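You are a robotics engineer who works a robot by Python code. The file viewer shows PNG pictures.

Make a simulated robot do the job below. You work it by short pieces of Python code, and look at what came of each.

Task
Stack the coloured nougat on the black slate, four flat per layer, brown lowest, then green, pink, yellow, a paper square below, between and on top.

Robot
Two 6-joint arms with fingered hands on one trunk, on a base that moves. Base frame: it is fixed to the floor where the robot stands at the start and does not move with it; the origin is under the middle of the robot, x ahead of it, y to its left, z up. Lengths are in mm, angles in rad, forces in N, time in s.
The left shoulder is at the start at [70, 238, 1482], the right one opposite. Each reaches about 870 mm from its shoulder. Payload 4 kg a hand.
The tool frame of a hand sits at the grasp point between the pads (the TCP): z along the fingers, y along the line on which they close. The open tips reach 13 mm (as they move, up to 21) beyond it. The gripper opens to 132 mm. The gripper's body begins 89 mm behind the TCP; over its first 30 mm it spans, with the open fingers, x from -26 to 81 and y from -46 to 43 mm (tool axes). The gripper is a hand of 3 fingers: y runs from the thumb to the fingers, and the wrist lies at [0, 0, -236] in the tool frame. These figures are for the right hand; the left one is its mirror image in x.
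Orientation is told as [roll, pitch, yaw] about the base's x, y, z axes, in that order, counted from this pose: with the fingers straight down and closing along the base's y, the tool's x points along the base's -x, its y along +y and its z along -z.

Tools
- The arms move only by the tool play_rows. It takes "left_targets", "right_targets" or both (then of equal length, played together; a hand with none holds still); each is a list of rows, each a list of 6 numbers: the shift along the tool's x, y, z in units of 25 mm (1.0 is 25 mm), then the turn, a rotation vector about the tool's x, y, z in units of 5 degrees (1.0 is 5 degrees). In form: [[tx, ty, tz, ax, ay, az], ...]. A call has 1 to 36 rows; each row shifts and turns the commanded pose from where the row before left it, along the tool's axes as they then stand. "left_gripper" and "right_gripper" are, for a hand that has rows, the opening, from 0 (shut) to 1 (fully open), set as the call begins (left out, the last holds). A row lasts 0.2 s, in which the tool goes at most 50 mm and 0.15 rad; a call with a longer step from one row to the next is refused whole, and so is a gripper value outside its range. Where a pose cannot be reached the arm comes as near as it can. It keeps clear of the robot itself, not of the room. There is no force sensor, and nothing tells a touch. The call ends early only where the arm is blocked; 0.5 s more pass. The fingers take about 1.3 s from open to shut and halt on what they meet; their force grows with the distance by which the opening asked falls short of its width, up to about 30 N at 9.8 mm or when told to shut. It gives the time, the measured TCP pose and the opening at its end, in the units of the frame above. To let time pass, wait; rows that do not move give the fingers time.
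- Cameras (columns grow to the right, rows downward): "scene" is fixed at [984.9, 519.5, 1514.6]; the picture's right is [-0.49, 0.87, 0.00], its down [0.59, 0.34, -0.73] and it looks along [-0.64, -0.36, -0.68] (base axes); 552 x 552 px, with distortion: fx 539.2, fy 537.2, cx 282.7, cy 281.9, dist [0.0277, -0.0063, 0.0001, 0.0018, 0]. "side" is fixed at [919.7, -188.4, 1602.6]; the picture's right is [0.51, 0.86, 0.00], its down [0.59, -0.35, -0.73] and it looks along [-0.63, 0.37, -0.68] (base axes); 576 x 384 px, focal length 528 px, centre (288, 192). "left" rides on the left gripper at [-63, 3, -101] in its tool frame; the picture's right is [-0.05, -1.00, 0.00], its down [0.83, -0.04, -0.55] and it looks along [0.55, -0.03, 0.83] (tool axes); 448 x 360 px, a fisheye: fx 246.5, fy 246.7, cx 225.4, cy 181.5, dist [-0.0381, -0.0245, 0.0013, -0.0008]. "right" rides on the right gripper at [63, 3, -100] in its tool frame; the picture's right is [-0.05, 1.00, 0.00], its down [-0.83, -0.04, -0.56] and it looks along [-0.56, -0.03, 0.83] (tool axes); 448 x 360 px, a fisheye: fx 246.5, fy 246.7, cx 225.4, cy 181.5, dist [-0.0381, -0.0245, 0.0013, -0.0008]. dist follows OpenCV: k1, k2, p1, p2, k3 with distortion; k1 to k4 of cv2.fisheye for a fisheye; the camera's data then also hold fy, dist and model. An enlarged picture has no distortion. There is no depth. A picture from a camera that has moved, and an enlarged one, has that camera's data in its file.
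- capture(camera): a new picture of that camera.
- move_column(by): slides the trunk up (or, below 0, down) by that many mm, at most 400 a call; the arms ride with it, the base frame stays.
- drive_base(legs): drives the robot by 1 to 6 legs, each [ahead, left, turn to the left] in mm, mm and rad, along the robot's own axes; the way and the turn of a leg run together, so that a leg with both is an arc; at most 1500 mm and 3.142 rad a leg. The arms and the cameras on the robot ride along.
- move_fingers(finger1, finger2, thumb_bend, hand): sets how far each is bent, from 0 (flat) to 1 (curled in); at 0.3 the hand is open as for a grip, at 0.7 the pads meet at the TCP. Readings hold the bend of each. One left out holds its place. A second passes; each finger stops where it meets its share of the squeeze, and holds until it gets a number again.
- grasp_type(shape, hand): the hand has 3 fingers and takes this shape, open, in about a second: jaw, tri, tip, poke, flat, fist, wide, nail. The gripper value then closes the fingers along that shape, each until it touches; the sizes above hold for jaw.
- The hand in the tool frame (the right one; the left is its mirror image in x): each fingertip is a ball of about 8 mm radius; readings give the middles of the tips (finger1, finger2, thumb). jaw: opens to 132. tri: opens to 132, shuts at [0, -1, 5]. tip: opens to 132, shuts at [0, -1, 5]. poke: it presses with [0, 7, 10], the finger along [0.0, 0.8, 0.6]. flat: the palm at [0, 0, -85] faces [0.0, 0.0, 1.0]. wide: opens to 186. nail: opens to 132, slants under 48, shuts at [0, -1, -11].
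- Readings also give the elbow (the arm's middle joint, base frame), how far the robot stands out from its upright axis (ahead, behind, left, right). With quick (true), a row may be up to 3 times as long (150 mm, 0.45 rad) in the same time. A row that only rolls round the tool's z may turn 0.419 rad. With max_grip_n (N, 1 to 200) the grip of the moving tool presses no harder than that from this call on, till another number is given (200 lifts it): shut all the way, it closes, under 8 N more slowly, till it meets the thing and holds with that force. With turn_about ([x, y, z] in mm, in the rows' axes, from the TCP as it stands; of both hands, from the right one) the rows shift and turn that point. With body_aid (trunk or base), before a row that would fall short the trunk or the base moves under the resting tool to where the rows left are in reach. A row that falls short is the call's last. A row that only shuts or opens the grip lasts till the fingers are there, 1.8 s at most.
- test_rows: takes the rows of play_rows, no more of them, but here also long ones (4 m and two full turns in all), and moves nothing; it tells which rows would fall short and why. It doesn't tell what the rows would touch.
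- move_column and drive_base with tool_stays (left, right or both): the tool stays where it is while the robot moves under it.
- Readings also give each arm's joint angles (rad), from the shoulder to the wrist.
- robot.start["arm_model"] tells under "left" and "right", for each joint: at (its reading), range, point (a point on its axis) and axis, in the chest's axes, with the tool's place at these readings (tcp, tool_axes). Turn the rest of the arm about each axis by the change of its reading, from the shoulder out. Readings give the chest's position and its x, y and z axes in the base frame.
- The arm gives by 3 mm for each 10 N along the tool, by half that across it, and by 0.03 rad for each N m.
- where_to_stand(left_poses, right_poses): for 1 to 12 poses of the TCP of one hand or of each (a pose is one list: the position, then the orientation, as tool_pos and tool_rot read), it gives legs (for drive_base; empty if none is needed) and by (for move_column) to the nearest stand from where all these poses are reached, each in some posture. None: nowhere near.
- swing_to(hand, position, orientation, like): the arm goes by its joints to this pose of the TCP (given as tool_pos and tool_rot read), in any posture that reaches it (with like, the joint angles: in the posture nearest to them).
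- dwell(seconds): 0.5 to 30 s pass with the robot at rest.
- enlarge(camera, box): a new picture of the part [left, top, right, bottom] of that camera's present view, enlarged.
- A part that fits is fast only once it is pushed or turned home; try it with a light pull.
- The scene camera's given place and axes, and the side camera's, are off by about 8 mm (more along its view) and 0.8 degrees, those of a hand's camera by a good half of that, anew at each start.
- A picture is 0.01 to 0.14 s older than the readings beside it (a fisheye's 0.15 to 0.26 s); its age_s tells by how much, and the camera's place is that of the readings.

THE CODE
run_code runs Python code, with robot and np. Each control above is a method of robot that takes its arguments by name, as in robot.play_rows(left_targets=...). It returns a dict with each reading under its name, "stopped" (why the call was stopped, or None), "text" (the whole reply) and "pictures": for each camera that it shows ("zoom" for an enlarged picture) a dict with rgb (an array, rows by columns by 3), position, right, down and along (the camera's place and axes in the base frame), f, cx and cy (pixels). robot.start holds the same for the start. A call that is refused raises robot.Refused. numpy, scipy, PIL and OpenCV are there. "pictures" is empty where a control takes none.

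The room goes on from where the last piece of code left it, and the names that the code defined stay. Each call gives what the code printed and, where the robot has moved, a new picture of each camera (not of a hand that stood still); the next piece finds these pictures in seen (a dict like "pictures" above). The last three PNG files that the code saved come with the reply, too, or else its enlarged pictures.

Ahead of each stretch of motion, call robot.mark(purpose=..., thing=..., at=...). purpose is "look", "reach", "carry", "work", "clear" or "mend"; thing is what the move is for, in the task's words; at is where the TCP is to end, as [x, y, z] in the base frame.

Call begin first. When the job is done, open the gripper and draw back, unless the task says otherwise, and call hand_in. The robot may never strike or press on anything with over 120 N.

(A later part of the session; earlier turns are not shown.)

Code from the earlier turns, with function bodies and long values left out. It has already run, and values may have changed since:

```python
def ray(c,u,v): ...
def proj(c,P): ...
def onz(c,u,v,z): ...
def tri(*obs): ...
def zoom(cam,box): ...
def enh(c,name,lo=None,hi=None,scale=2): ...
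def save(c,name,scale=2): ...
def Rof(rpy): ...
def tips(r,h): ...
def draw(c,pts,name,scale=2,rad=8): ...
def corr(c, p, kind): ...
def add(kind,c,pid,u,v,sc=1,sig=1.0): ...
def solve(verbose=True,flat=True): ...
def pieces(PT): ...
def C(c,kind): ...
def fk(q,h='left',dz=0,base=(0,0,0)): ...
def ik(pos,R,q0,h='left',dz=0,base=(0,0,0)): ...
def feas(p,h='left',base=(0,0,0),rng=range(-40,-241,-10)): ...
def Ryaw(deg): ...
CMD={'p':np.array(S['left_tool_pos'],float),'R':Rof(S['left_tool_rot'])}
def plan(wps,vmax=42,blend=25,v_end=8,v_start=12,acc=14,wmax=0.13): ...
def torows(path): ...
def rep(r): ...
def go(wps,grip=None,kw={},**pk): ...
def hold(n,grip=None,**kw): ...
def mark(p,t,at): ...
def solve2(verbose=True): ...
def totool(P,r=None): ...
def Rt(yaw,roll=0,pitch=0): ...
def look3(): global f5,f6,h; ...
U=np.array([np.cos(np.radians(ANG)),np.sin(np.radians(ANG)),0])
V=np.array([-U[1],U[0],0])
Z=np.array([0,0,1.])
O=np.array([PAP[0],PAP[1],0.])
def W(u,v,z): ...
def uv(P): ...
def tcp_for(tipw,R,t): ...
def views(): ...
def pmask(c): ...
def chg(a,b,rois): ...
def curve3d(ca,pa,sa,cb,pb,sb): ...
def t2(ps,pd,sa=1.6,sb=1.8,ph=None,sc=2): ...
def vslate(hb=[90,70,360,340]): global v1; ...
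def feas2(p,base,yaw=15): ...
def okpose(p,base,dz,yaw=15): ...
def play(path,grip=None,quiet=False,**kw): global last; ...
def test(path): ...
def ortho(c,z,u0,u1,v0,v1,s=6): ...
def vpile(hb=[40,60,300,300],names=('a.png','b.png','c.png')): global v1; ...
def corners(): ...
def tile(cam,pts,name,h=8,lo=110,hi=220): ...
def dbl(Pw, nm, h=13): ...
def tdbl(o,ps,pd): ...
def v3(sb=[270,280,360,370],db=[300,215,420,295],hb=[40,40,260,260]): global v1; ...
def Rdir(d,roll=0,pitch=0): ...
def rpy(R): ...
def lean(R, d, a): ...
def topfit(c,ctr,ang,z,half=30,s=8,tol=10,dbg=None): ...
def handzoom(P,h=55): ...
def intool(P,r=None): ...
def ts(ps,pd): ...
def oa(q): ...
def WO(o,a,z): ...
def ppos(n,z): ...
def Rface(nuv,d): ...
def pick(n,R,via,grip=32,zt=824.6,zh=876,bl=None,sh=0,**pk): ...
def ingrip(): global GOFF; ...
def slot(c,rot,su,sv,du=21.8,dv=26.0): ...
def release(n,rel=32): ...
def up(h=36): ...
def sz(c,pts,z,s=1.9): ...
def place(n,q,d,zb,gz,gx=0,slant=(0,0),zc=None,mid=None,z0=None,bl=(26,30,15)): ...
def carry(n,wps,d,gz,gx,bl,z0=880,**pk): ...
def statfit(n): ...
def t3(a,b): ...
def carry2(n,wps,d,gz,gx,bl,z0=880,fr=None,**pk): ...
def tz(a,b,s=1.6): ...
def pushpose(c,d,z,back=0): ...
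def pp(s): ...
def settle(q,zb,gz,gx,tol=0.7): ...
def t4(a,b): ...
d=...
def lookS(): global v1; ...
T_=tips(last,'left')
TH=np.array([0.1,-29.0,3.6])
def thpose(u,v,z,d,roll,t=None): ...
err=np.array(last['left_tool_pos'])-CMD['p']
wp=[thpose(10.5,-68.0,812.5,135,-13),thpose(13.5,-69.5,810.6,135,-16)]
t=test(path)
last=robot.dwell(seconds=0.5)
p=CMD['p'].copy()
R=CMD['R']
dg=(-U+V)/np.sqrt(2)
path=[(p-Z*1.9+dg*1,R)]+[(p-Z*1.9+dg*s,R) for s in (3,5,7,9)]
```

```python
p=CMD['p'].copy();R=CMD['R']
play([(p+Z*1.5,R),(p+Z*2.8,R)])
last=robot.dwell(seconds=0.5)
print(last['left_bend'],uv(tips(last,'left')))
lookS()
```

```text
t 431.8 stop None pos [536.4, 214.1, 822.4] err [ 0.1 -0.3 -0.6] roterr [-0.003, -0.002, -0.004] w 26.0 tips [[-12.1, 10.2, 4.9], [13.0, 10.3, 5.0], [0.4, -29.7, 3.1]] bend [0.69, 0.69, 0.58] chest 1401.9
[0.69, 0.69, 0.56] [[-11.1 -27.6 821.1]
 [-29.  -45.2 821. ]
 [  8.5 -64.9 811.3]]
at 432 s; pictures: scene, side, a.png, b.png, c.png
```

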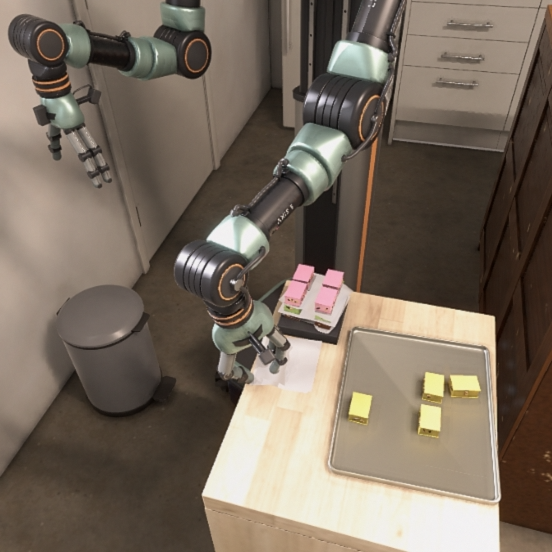

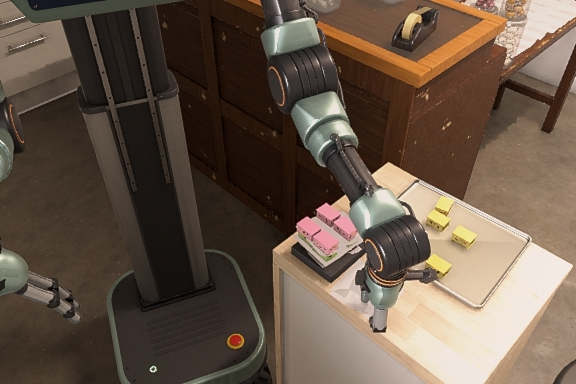

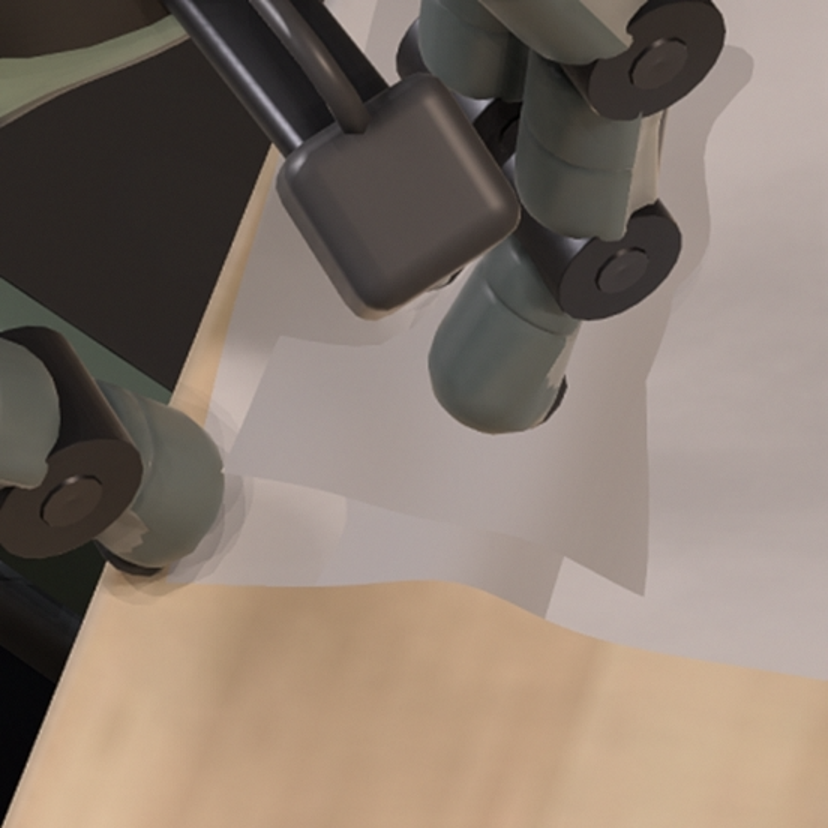

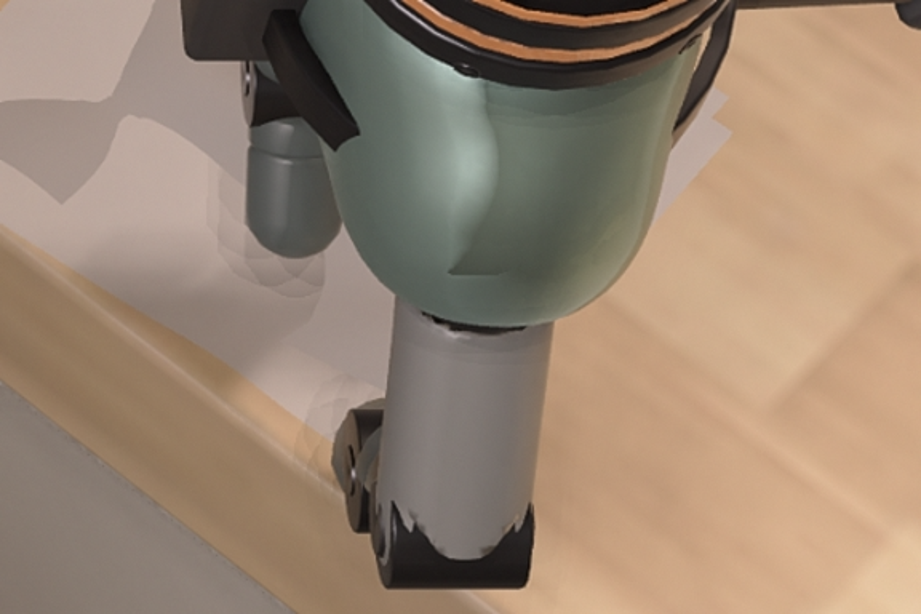

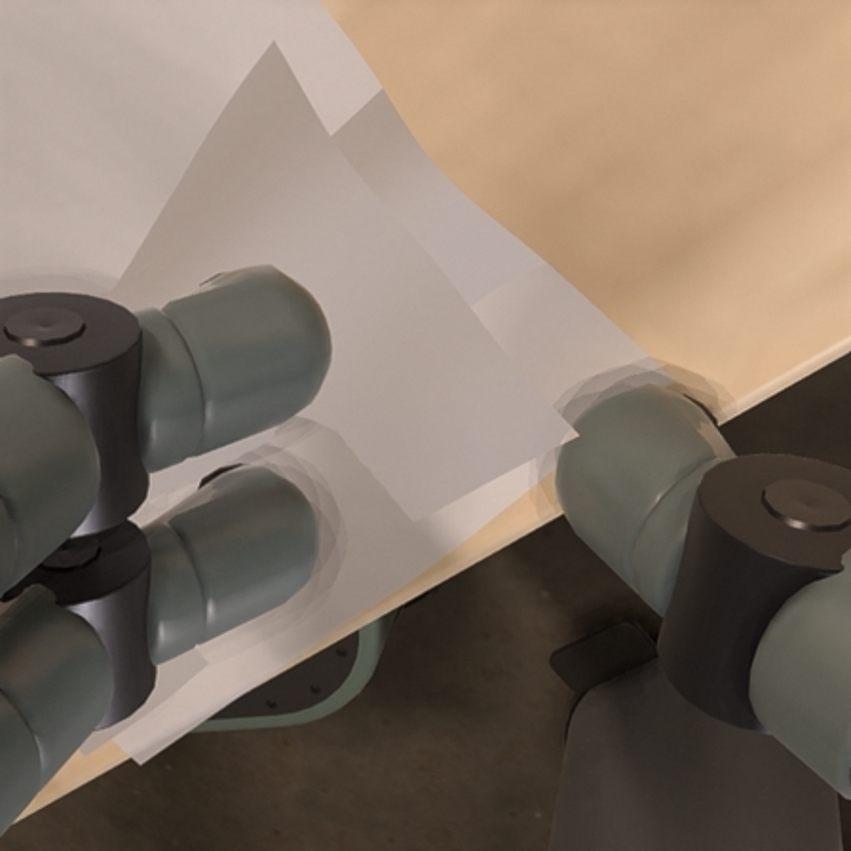

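```python
TH=np.array(last['left_fingertips'][2]);print(TH)
wp=[thpose(7.8,-64.2,814.0,135,-7)]
path=plan(wp,vmax=4,v_start=3,v_end=2,acc=3,wmax=0.06);t=test(path);assert 'every row' in t
play(path,quiet=True);print(uv(tips(last,'left')))
last=robot.move_fingers(thumb_bend=.615,hand='left');print(last['left_bend'],last['left_fingertips'])
print(uv(tips(last,'left')))
lookS()
```

```text
[  0.3 -31.3   3.1]
[[-12.5 -27.4 816.8]
 [-30.3 -45.  816.9]
 [  8.4 -65.5 812.5]]
[0.69, 0.69, 0.61] [[-12.1, 10.2, 4.9], [13.0, 10.3, 5.0], [0.0, -23.9, 3.9]]
[[-12.4 -27.1 816.8]
 [-30.3 -44.7 816.8]
 [  2.9 -59.7 813.6]]
at 434 s; pictures: scene, left, side, a.png, b.png, c.png
```

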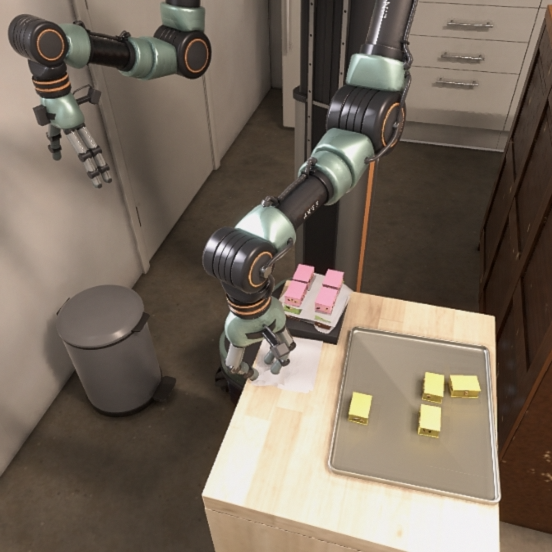

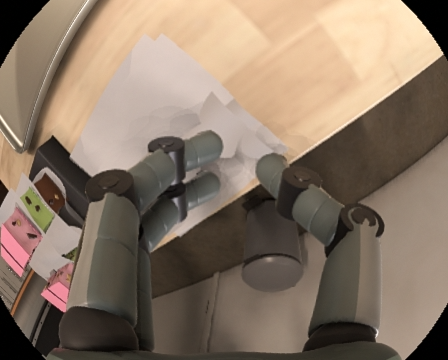

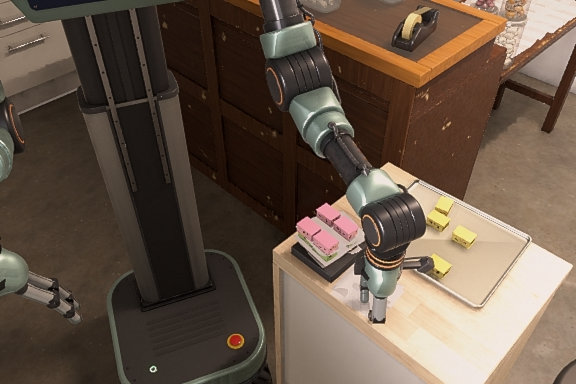

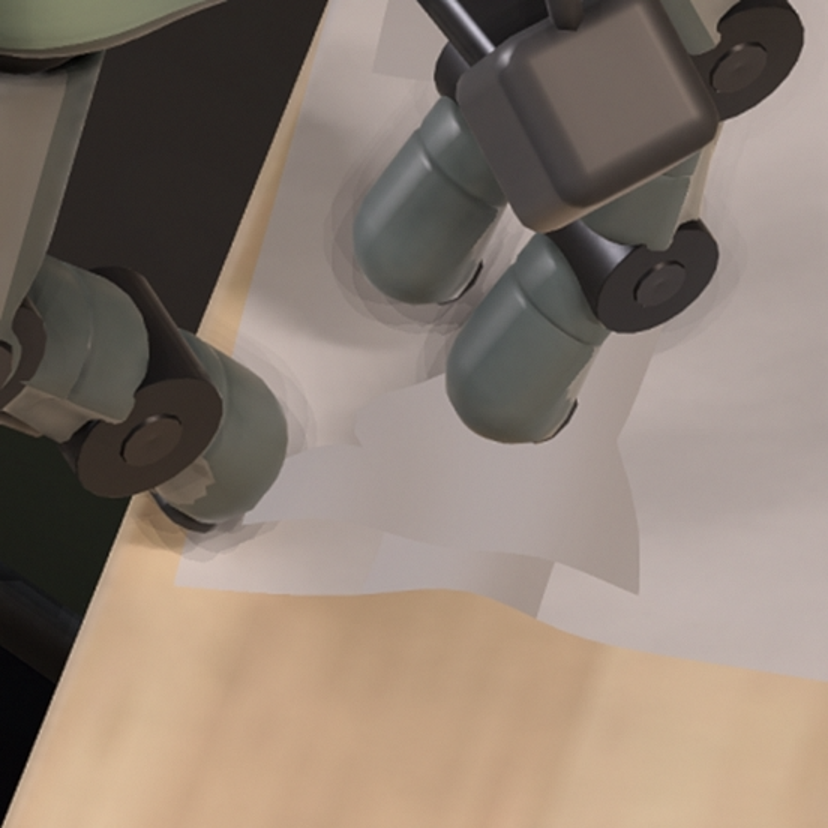

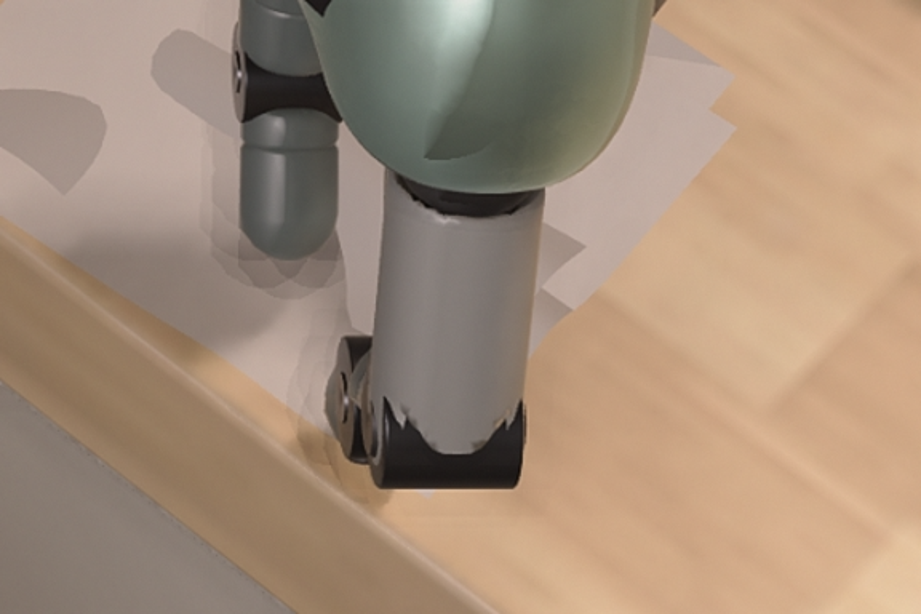

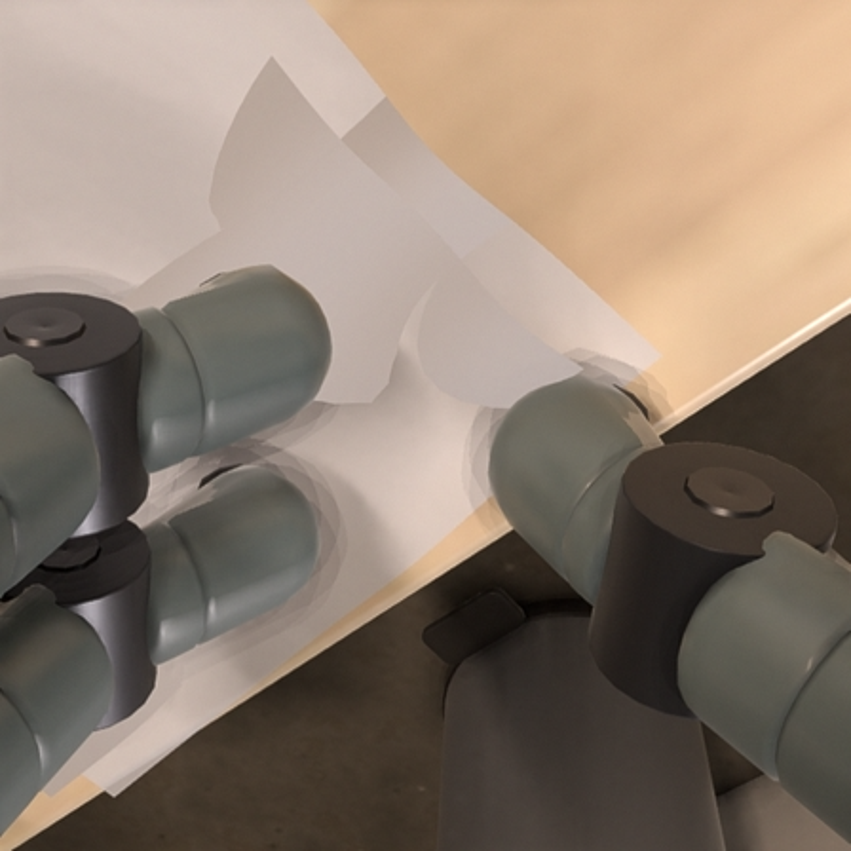

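```python
TH=np.array([0.0,-23.5,3.9])
wp=[thpose(3.5,-60,816,137,-15),thpose(15,-57,814.5,140,-20),thpose(16,-55,812.0,140,-20)]
path=plan(wp,blend=[2,1],vmax=6,v_start=3,v_end=2,acc=3,wmax=0.09);t=test(path);print(t[:200]);assert 'every row' in t
mark('mend','paper square',wp[-1][0])
play(path,quiet=True);last=robot.dwell(seconds=0.5);print(last['left_bend'],last['left_fingertips'],uv(tips(last,'left')))
v1=zoom('scene',[238,325,328,400]),zoom('side',[322,255,412,335]),zoom('left',[130,90,320,250])
save(v1[0],'a.png',1.5);save(v1[1],'b.png',1.6);save(v1[2],'c.png',1.9)
```

```text
every row is in reach
left fingertips at the last pose, as now bent (base frame): [[542.0, 235.0, 822.0], [532.0, 213.0, 822.0], [566.0, 210.0, 812.0]]
[0.69, 0.69, 0.61] [[-12.1, 10.2, 4.9], [13.0, 10.3, 5.0], [0.0, -23.9, 3.9]] [[ -1.1 -24.2 822. ]
 [-17.4 -43.3 822.1]
 [ 15.7 -54.4 811.4]]
at 437 s; pictures: scene, left, side, a.png, b.png, c.png
```

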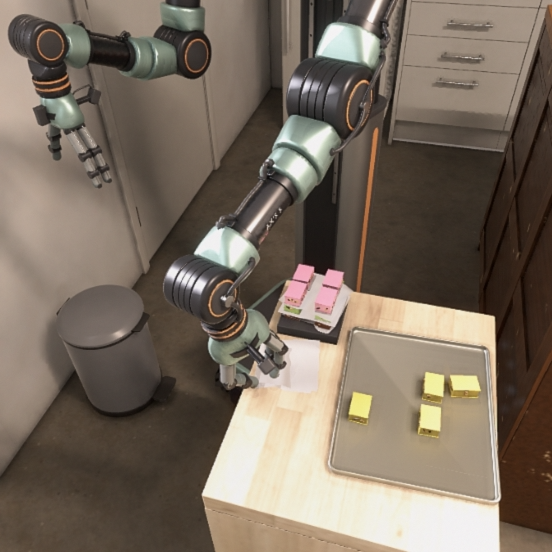

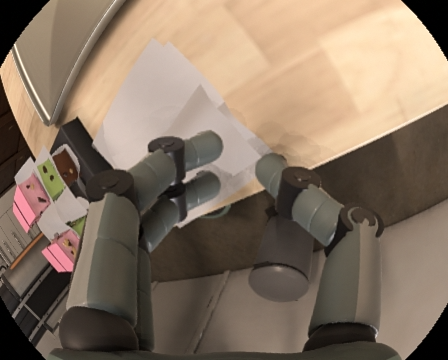

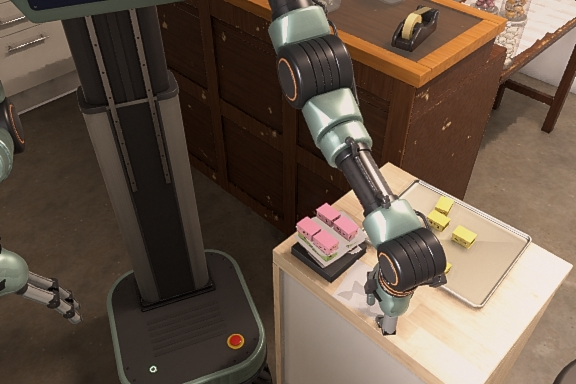

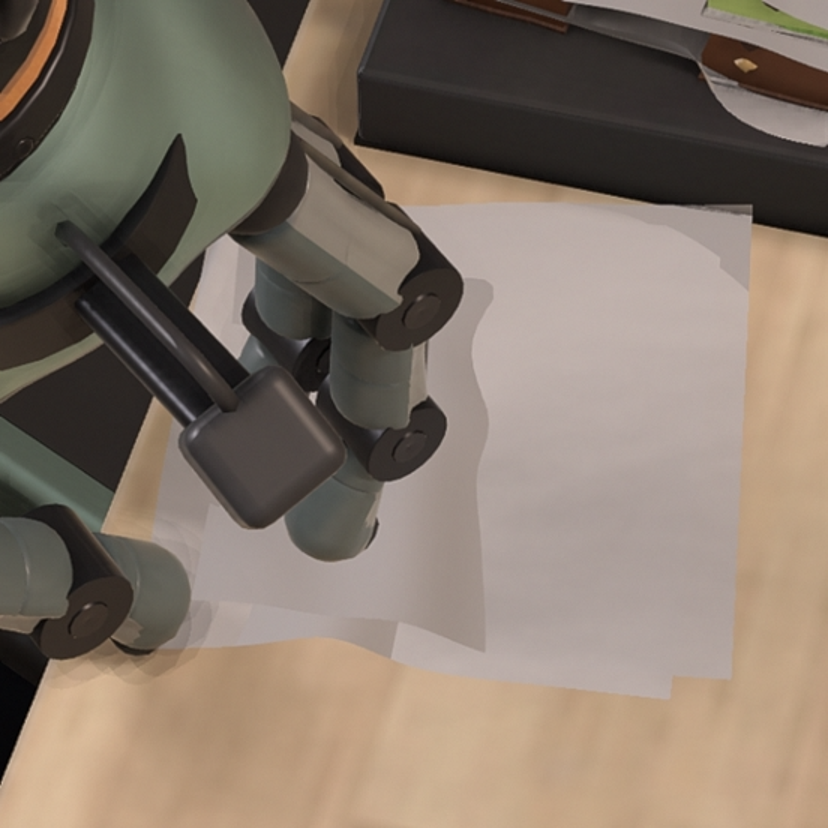

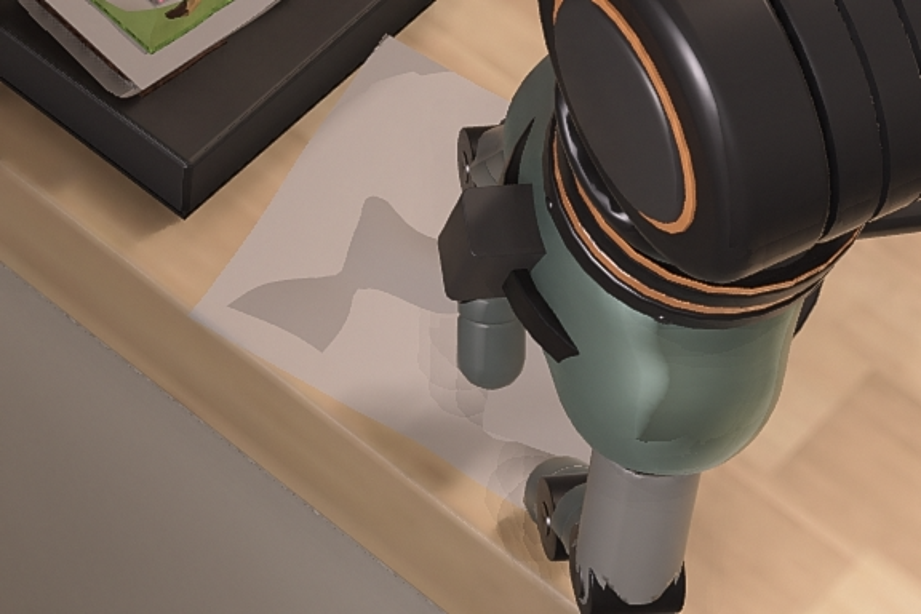

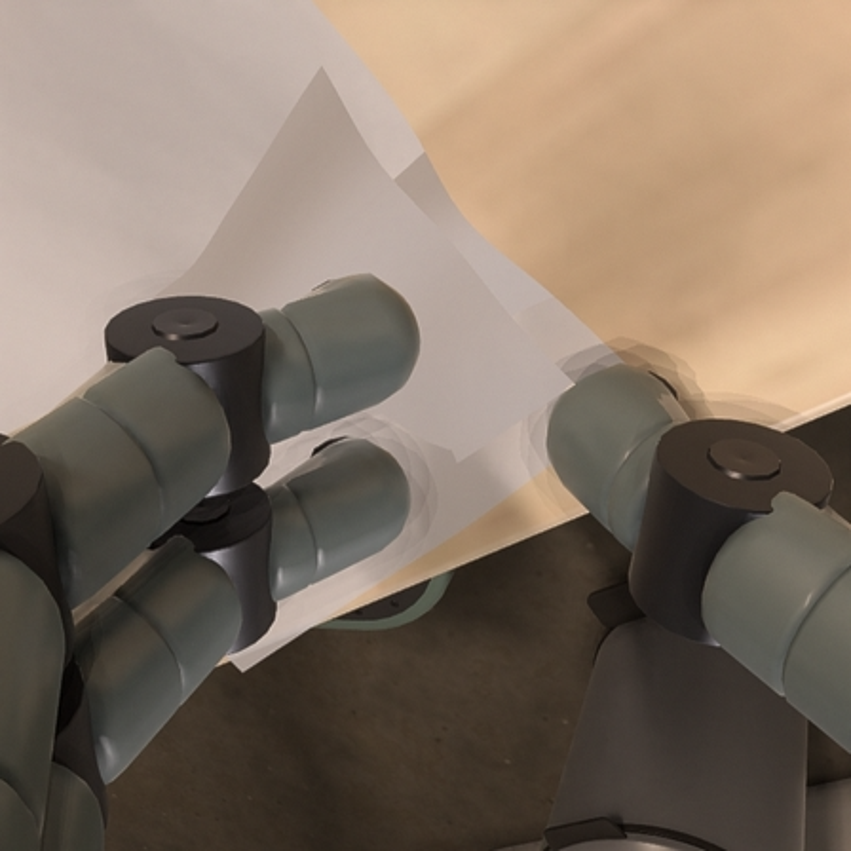

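```python
cs,cd,ch=C(v1[0],'scene'),C(v1[1],'side'),C(v1[2],'left')
print('S fr');Sc=t2((189,600),None,1.5,1.6,(576,385),1.9)
print('S far');t2((486,652),None,1.5,1.6,(323,66),1.9);t2((207,507),(484,428),1.5,1.6,(456,462),1.9)
o=lambda c,p,s,z:uv(onz(c,p[0]/s,p[1]/s,z)).round(1).tolist()
print('S fl',o(cs,(731,679),1.5,802.5),'B fl',o(cs,(671,699),1.5,801.7));print('S nl');t3((752,205),(386,35))
print('B nr',o(cd,(190,318),1.6,801.7),o(ch,(243,673),1.9,801.7),'B far',o(cs,(200,648),1.5,802),'B right',o(cs,(152,530),1.5,802),o(ch,(530,483),1.9,802))
print('S right',o(cd,(228,305),1.6,804.5),o(cd,(322,352),1.6,805))
z=zoom('scene',[243,375,273,400]);enh(z,'a.png',60,200,1.6);z=zoom('left',[220,130,300,200]);enh(z,'c.png',60,200,1.9)
```

```text
S fr
[ 17.6 -44.9 818.2] [np.float64(0.5), np.float64(0.5)]
S far
[  6.5   2.7 804.9] [np.float64(0.8), np.float64(0.8)]
[-10.6 -50.7 806.6] [np.float64(0.7), np.float64(1.0), np.float64(0.8)]
S fl [-1.2, 44.0, 802.5] B fl [4.8, 35.0, 801.7]
S nl
[-101.8   24.9  805.9] [np.float64(0.2), np.float64(0.2)]
B nr [-81.8, -71.9, 801.7] [-81.1, -71.4, 801.7] B far [15.3, -44.9, 802.0] B right [-6.4, -60.4, 802.0] [-4.3, -59.8, 802.0]
S right [-76.7, -64.4, 804.5] [-52.1, -59.3, 805.0]
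at 437 s; pictures: a.png, c.png
```

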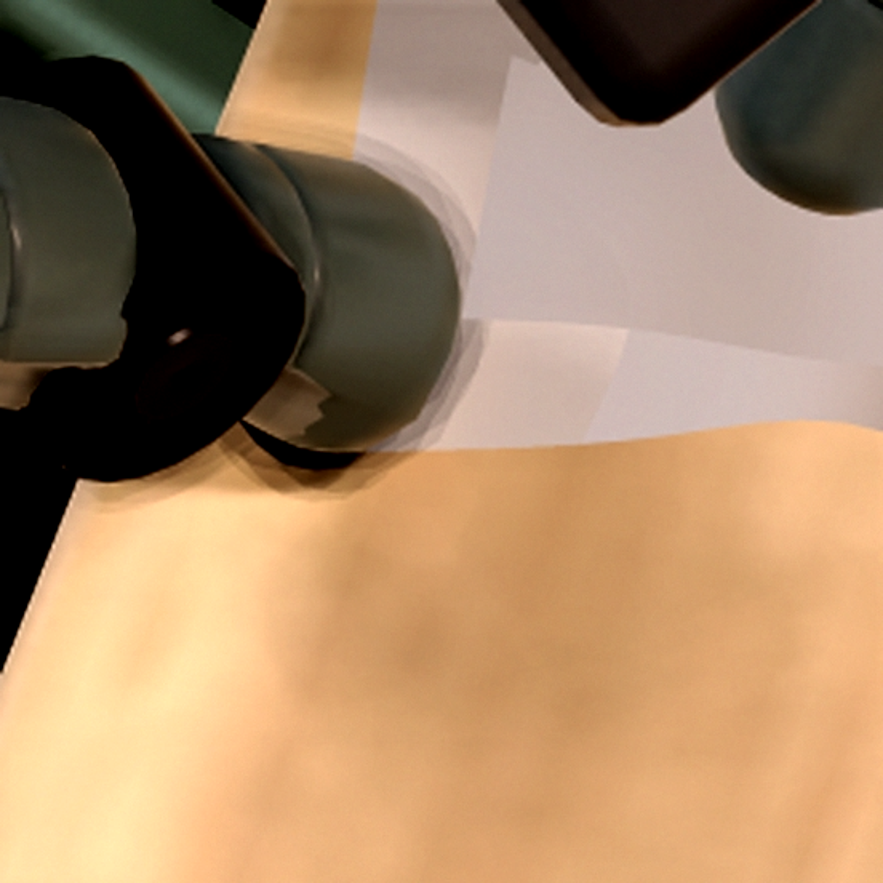

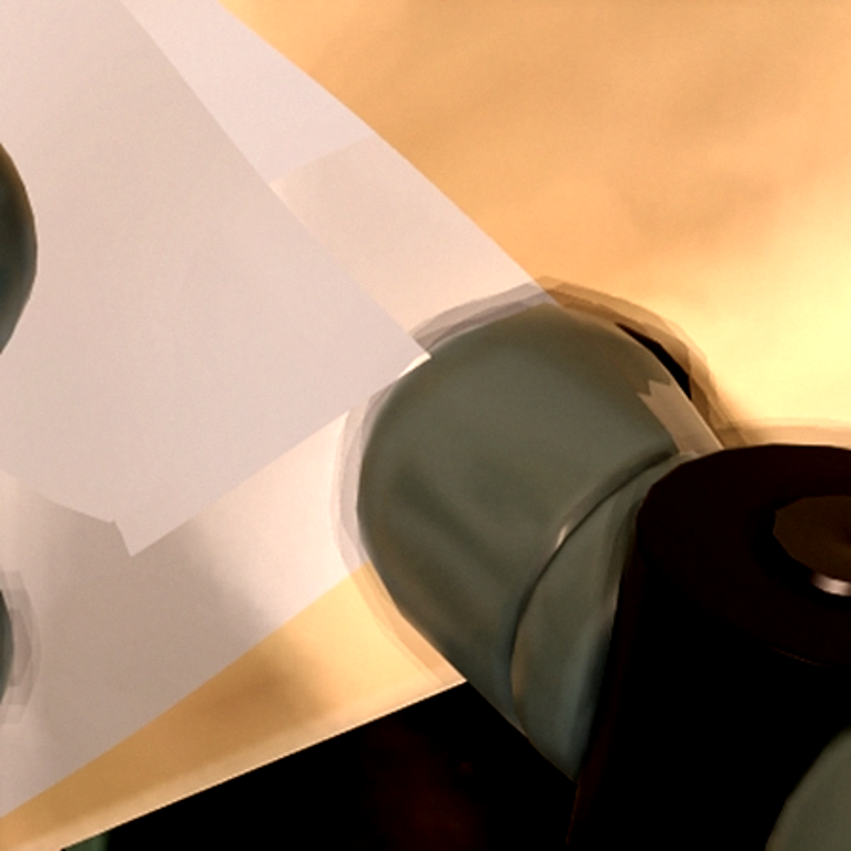

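```python
TH=np.array([0.0,-23.9,3.9])
a=thpose(17,-56,814.2,140,-11)
b=thpose(17+7,-56-20,814.2,135,-11)
path=[thpose(16.5,-55.5,813.3,140,-15.5),a]+[(a[0]*(1-s)+b[0]*s,Rdir(140-5*s,-11)) for s in (.2,.6,1)]
t=test(path);print(t[:220]);assert 'every row' in t
mark('work','paper square',b[0])
play(path,quiet=True);print(last['left_bend'],uv(tips(last,'left')))
def lookW():
    global v1
    v1=zoom('scene',[228,325,328,410]),zoom('side',[312,255,422,345]),zoom('left',[110,40,330,260])
    save(v1[0],'a.png',1.5);save(v1[1],'b.png',1.6);save(v1[2],'c.png',1.9)
lookW()
```

```text
every row is in reach
left fingertips at the last pose, as now bent (base frame): [[556.0, 220.0, 820.0], [543.0, 199.0, 820.0], [578.0, 192.0, 814.0]]
[0.69, 0.69, 0.61] [[  6.9 -44.6 821.3]
 [-11.  -62.2 821.3]
 [ 22.  -77.  815.8]]
at 438 s; pictures: scene, left, side, a.png, b.png, c.png
```

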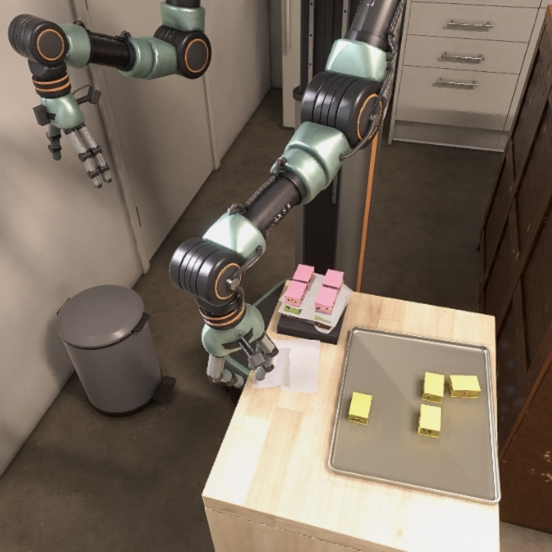

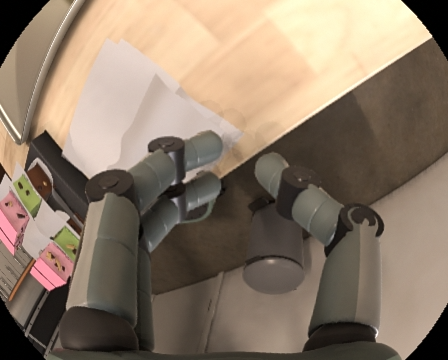

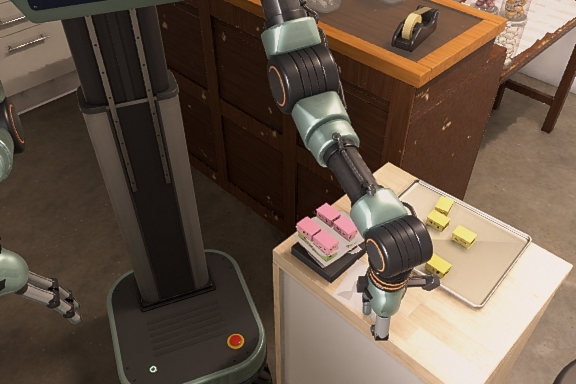

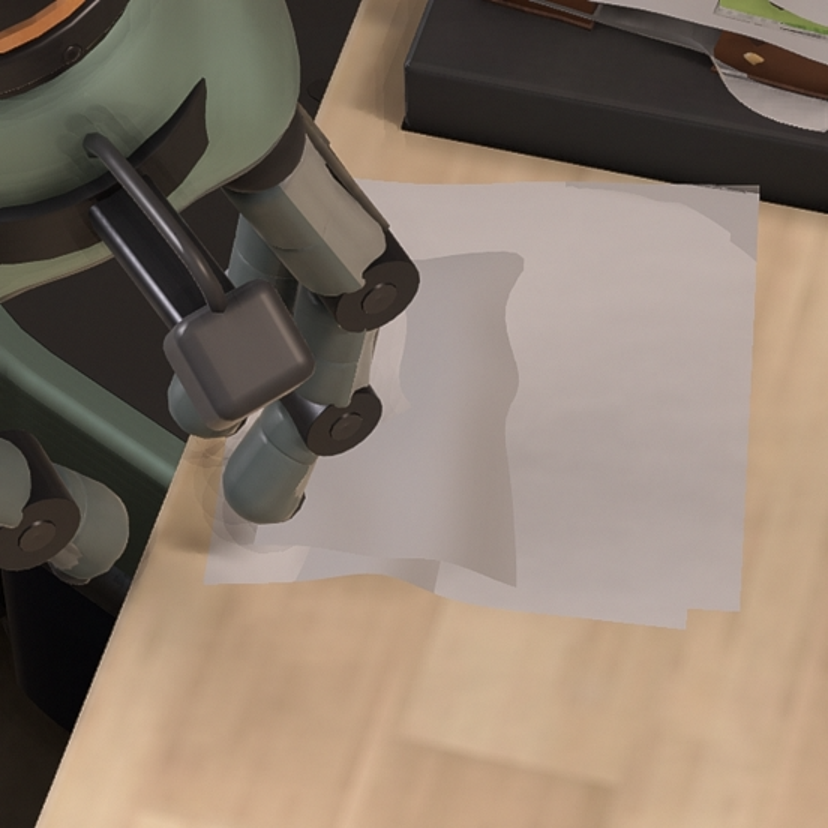

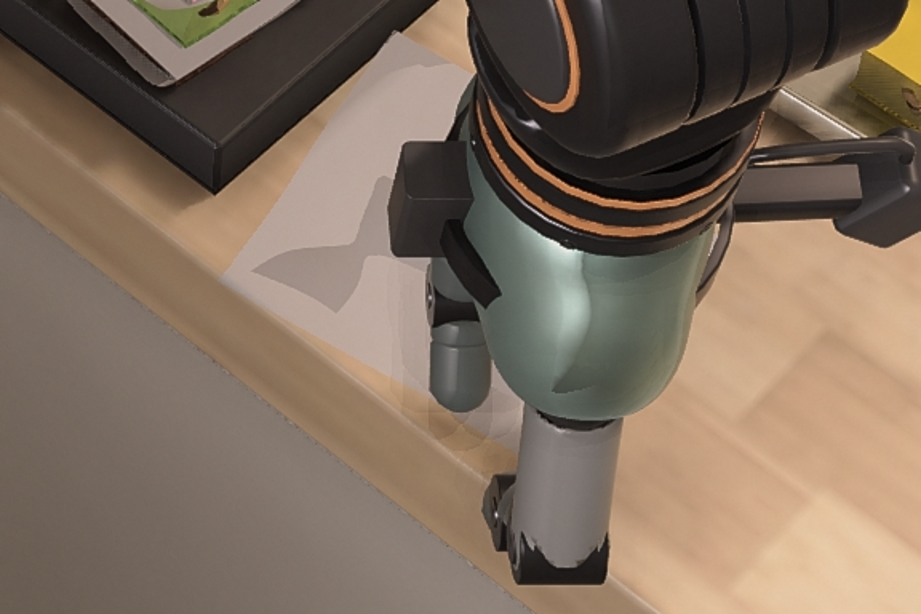

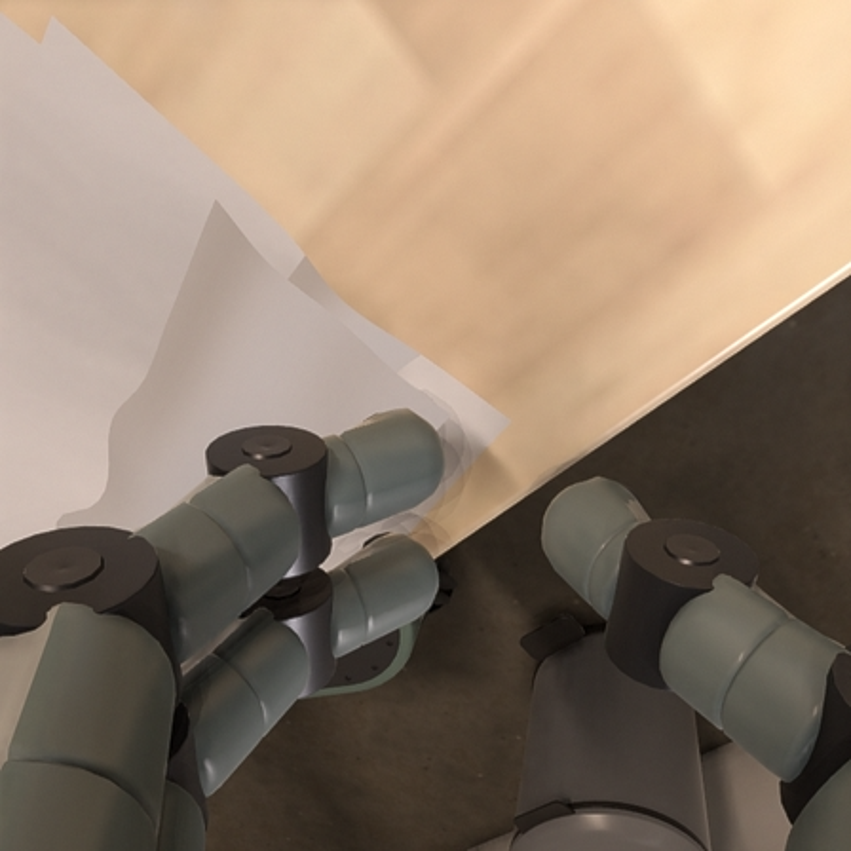

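```python
FA=np.array(last['left_fingertips'][0]);FT=np.array(last['left_fingertips'])
def apose(u,v,z,d,roll=8,pitch=11):
    R=Rdir(d,roll,pitch);return (W(u,v,z)-R@FA,R)
a=apose(-7,36.5,812)
print(uv(a[0]+FT@a[1].T))
# quasi-static prediction of the drag
def simdrag(c,th,pts,cg=39):
    c=np.array(c,float);th=np.radians(th);P=np.array(pts,float)
    for i in range(len(P)-1):
        for s in range(50):
            p=P[i]+(P[i+1]-P[i])*s/50;dp=(P[i+1]-P[i])/50;r=p-c
            w=(r[0]*dp[1]-r[1]*dp[0])/(cg**2+r@r);c+=dp-w*np.array([-r[1],r[0]]);th+=w
        e1=np.array([np.cos(th),np.sin(th)]);e2=np.array([-e1[1],e1[0]])
        print(P[i+1],'c',c.round(),'th',round(np.degrees(th)),'fr',(c+50.5*e1-46.5*e2).round(),'nr',(c-50.5*e1-46.5*e2).round(),'nl',(c-50.5*e1+46.5*e2).round())
simdrag((-43.5,-11),11,[(-9,38.5),(17,39),(32,20),(36,-2)])
path=plan([(CMD['p']+Z*7,CMD['R']),(a[0]+Z*16-V*10,a[1]),a],blend=[6,12],vmax=30,v_start=6,v_end=3)
t=test(path);print(len(path),t[:220]);assert 'every row' in t
mark('reach','paper square',a[0])
play(path,quiet=True);T_=uv(tips(last,'left'));print(T_)
d=np.array([-7,36.5,809.0])-T_[0];play([(CMD['p']+d[0]*U*.7+d[1]*V*.7+d[2]*Z,CMD['R'])]);print(uv(tips(last,'left')),last['left_bend'])
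v1=zoom('scene',[240,325,340,410]),zoom('side',[322,245,432,335]),zoom('left',[110,40,330,260])
save(v1[0],'a.png',1.5);save(v1[1],'b.png',1.6);save(v1[2],'c.png',1.9)
```

```text
Traceback (most recent call last):
  File "code278", line 4, in <module>
    a=apose(-7,36.5,812)
TypeError: apose() missing 1 required positional argument: 'd'
at 438 s; pictures: none, as the robot has not moved
```

```python
a=apose(-7,36.5,812,135)
Tq=uv(a[0]+FT@a[1].T);print(Tq);assert Tq[1,2]>815 and Tq[2,2]>815
def simdrag(c,th,pts,cg=39):
    c=np.array(c,float);th=np.radians(th);P=np.array(pts,float)
    for i in range(len(P)-1):
        for s in range(50):
            p=P[i]+(P[i+1]-P[i])*s/50;dp=(P[i+1]-P[i])/50;r=p-c
            w=(r[0]*dp[1]-r[1]*dp[0])/(cg**2+r@r);c+=dp-w*np.array([-r[1],r[0]]);th+=w
        e1=np.array([np.cos(th),np.sin(th)]);e2=np.array([-e1[1],e1[0]])
        print(P[i+1],'c',c.round(),'th',round(np.degrees(th)),'fr',(c+50.5*e1-46.5*e2).round(),'nr',(c-50.5*e1-46.5*e2).round(),'nl',(c-50.5*e1+46.5*e2).round())
simdrag((-43.5,-11),11,[(-9,38.5),(17,39),(32,20),(36,-2)])
path=plan([(CMD['p']+Z*7,CMD['R']),(a[0]+Z*16-V*10,a[1]),a],blend=[6,12],vmax=30,v_start=6,v_end=3)
t=test(path);print(len(path),t[:220]);assert 'every row' in t
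mark('reach','paper square',a[0])
play(path,quiet=True);T_=uv(tips(last,'left'));print(T_)
d=np.array([-7,36.5,809.0])-T_[0];play([(CMD['p']+d[0]*U*.7+d[1]*V*.7+d[2]*Z,CMD['R'])]);print(uv(tips(last,'left')),last['left_bend'])
def lookX():
    global v1
    v1=zoom('scene',[235,325,335,415]),zoom('side',[322,245,442,345]),zoom('left',[110,40,330,260])
    save(v1[0],'a.png',1.5);save(v1[1],'b.png',1.6);save(v1[2],'c.png',1.9)
lookX()
```

```text
[[ -7.   36.5 812. ]
 [-24.5  19.1 816.7]
 [  9.2   5.1 819.9]]
[17. 39.] c [-28.  -2.] th -2 fr [ 21. -50.] nr [-80. -47.] nl [-77.  46.]
[32. 20.] c [-22.  -7.] th -18 fr [ 12. -66.] nr [-85. -35.] nl [-56.  53.]
[36. -2.] c [-23. -14.] th -33 fr [ -6. -80.] nr [-91. -26.] nl [-41.  52.]
7 every row is in reach
left fingertips at the last pose, as now bent (base frame): [[521.0, 293.0, 812.0], [509.0, 273.0, 816.0], [544.0, 267.0, 820.0]]
[[ -8.3  36.  812.4]
 [-25.8  18.6 817.2]
 [  7.9   4.6 820.3]]
t 441.5 stop None pos [523.6, 278.0, 818.2] err [-0.4 -2.1  1.1] roterr [-0.0, 0.005, 0.0] w 21.1 tips [[-12.1, 10.2, 4.9], [13.0, 10.3, 5.0], [0.0, -23.9, 3.9]] bend [0.69, 0.69, 0.61] chest 1402.4
[[ -7.1  34.9 809.7]
 [-24.5  17.5 814.5]
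 [  9.1   3.5 817.6]] [0.69, 0.69, 0.61]
at 442 s; pictures: scene, left, side, a.png, b.png, c.png
```

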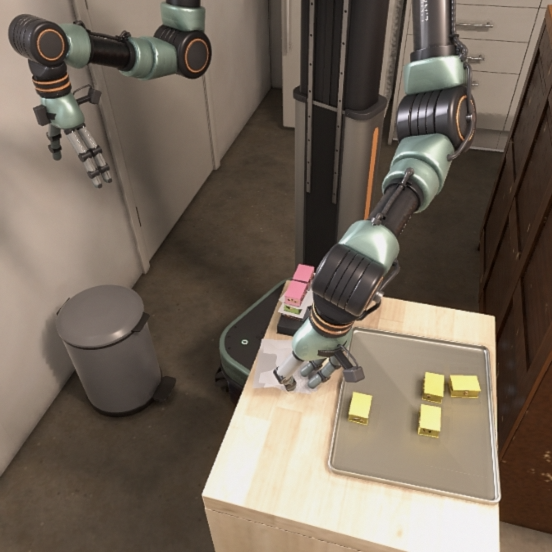

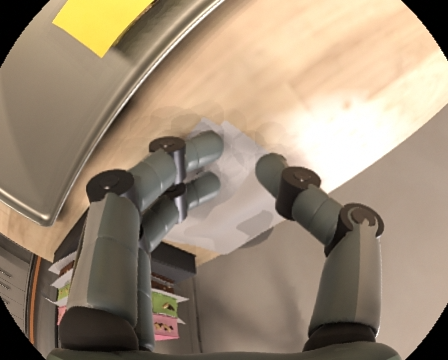

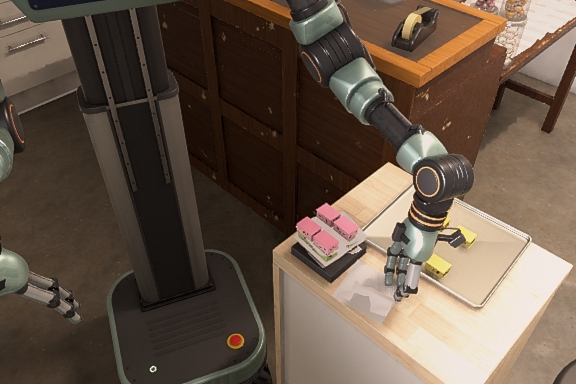

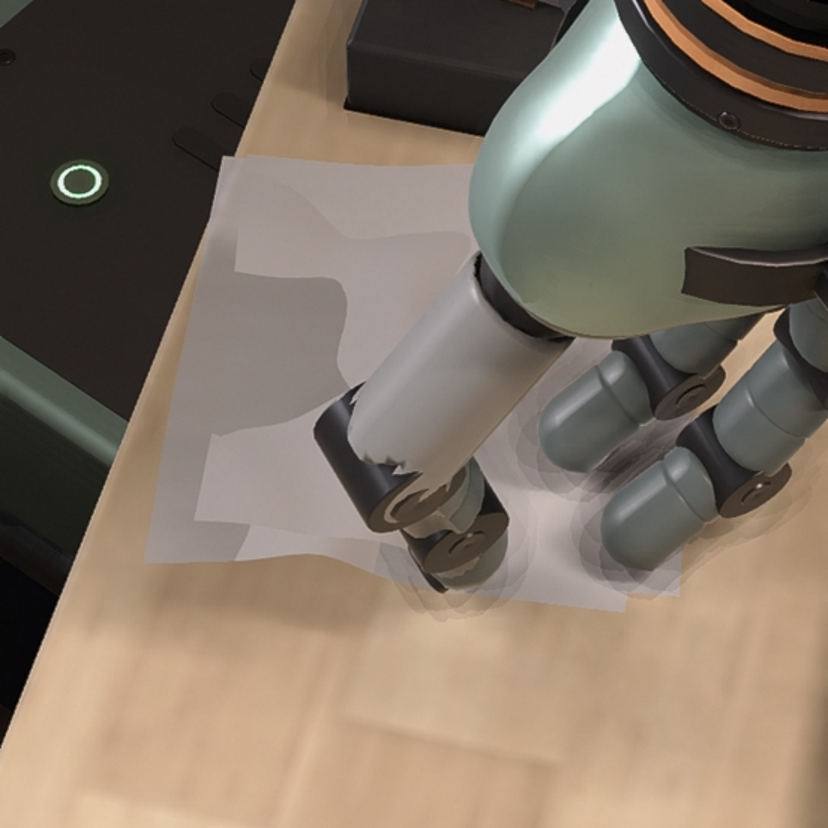

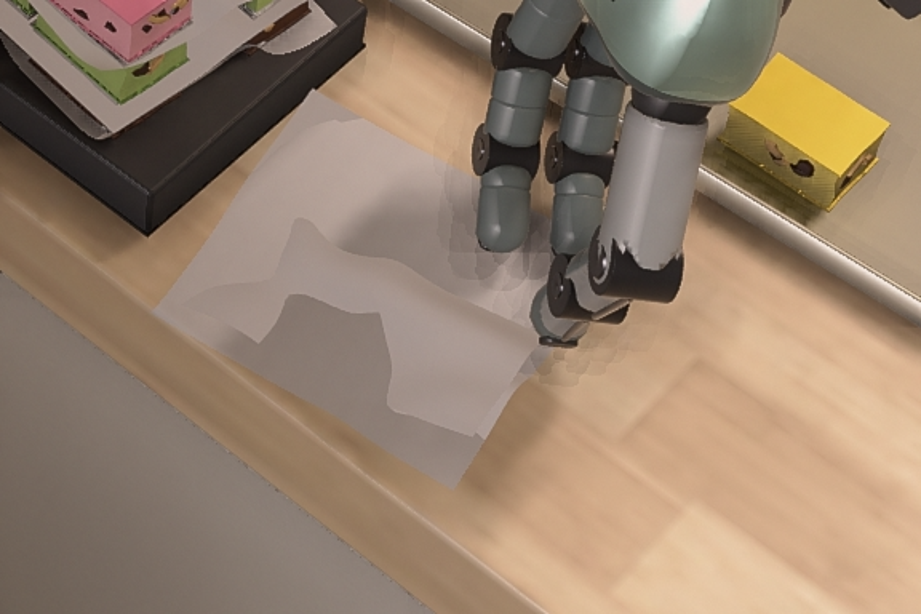

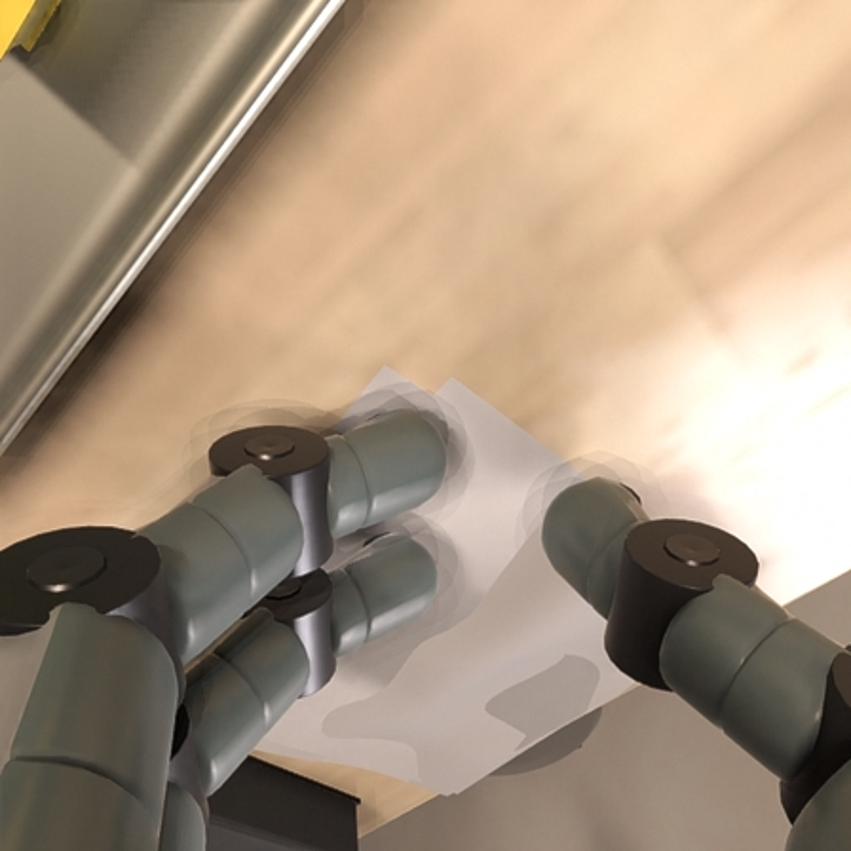

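```python
p=CMD['p'].copy()-Z*0.4;R=CMD['R']
path=plan([(p+U*27+V*3,R)],vmax=8,v_start=4,v_end=4,acc=4);assert 'every row' in test(path)
mark('work','paper square',path[-1][0])
play(path);print(uv(tips(last,'left')),last['left_bend'])
lookX()
```

```text
t 443.0 stop None pos [549.1, 289.2, 818.5] err [-0.3 -0.7  1.8] roterr [-0.0, 0.005, 0.002] w 22.3 tips [[-11.4, 11.8, 6.4], [13.0, 10.3, 5.0], [0.0, -23.9, 3.9]] bend [0.68, 0.69, 0.61] chest 1402.5
[[ 18.7  39.5 808.5]
 [  3.   21.9 814.8]
 [ 36.7   7.9 817.9]] [0.68, 0.69, 0.61]
at 443 s; pictures: scene, left, side, a.png, b.png, c.png
```

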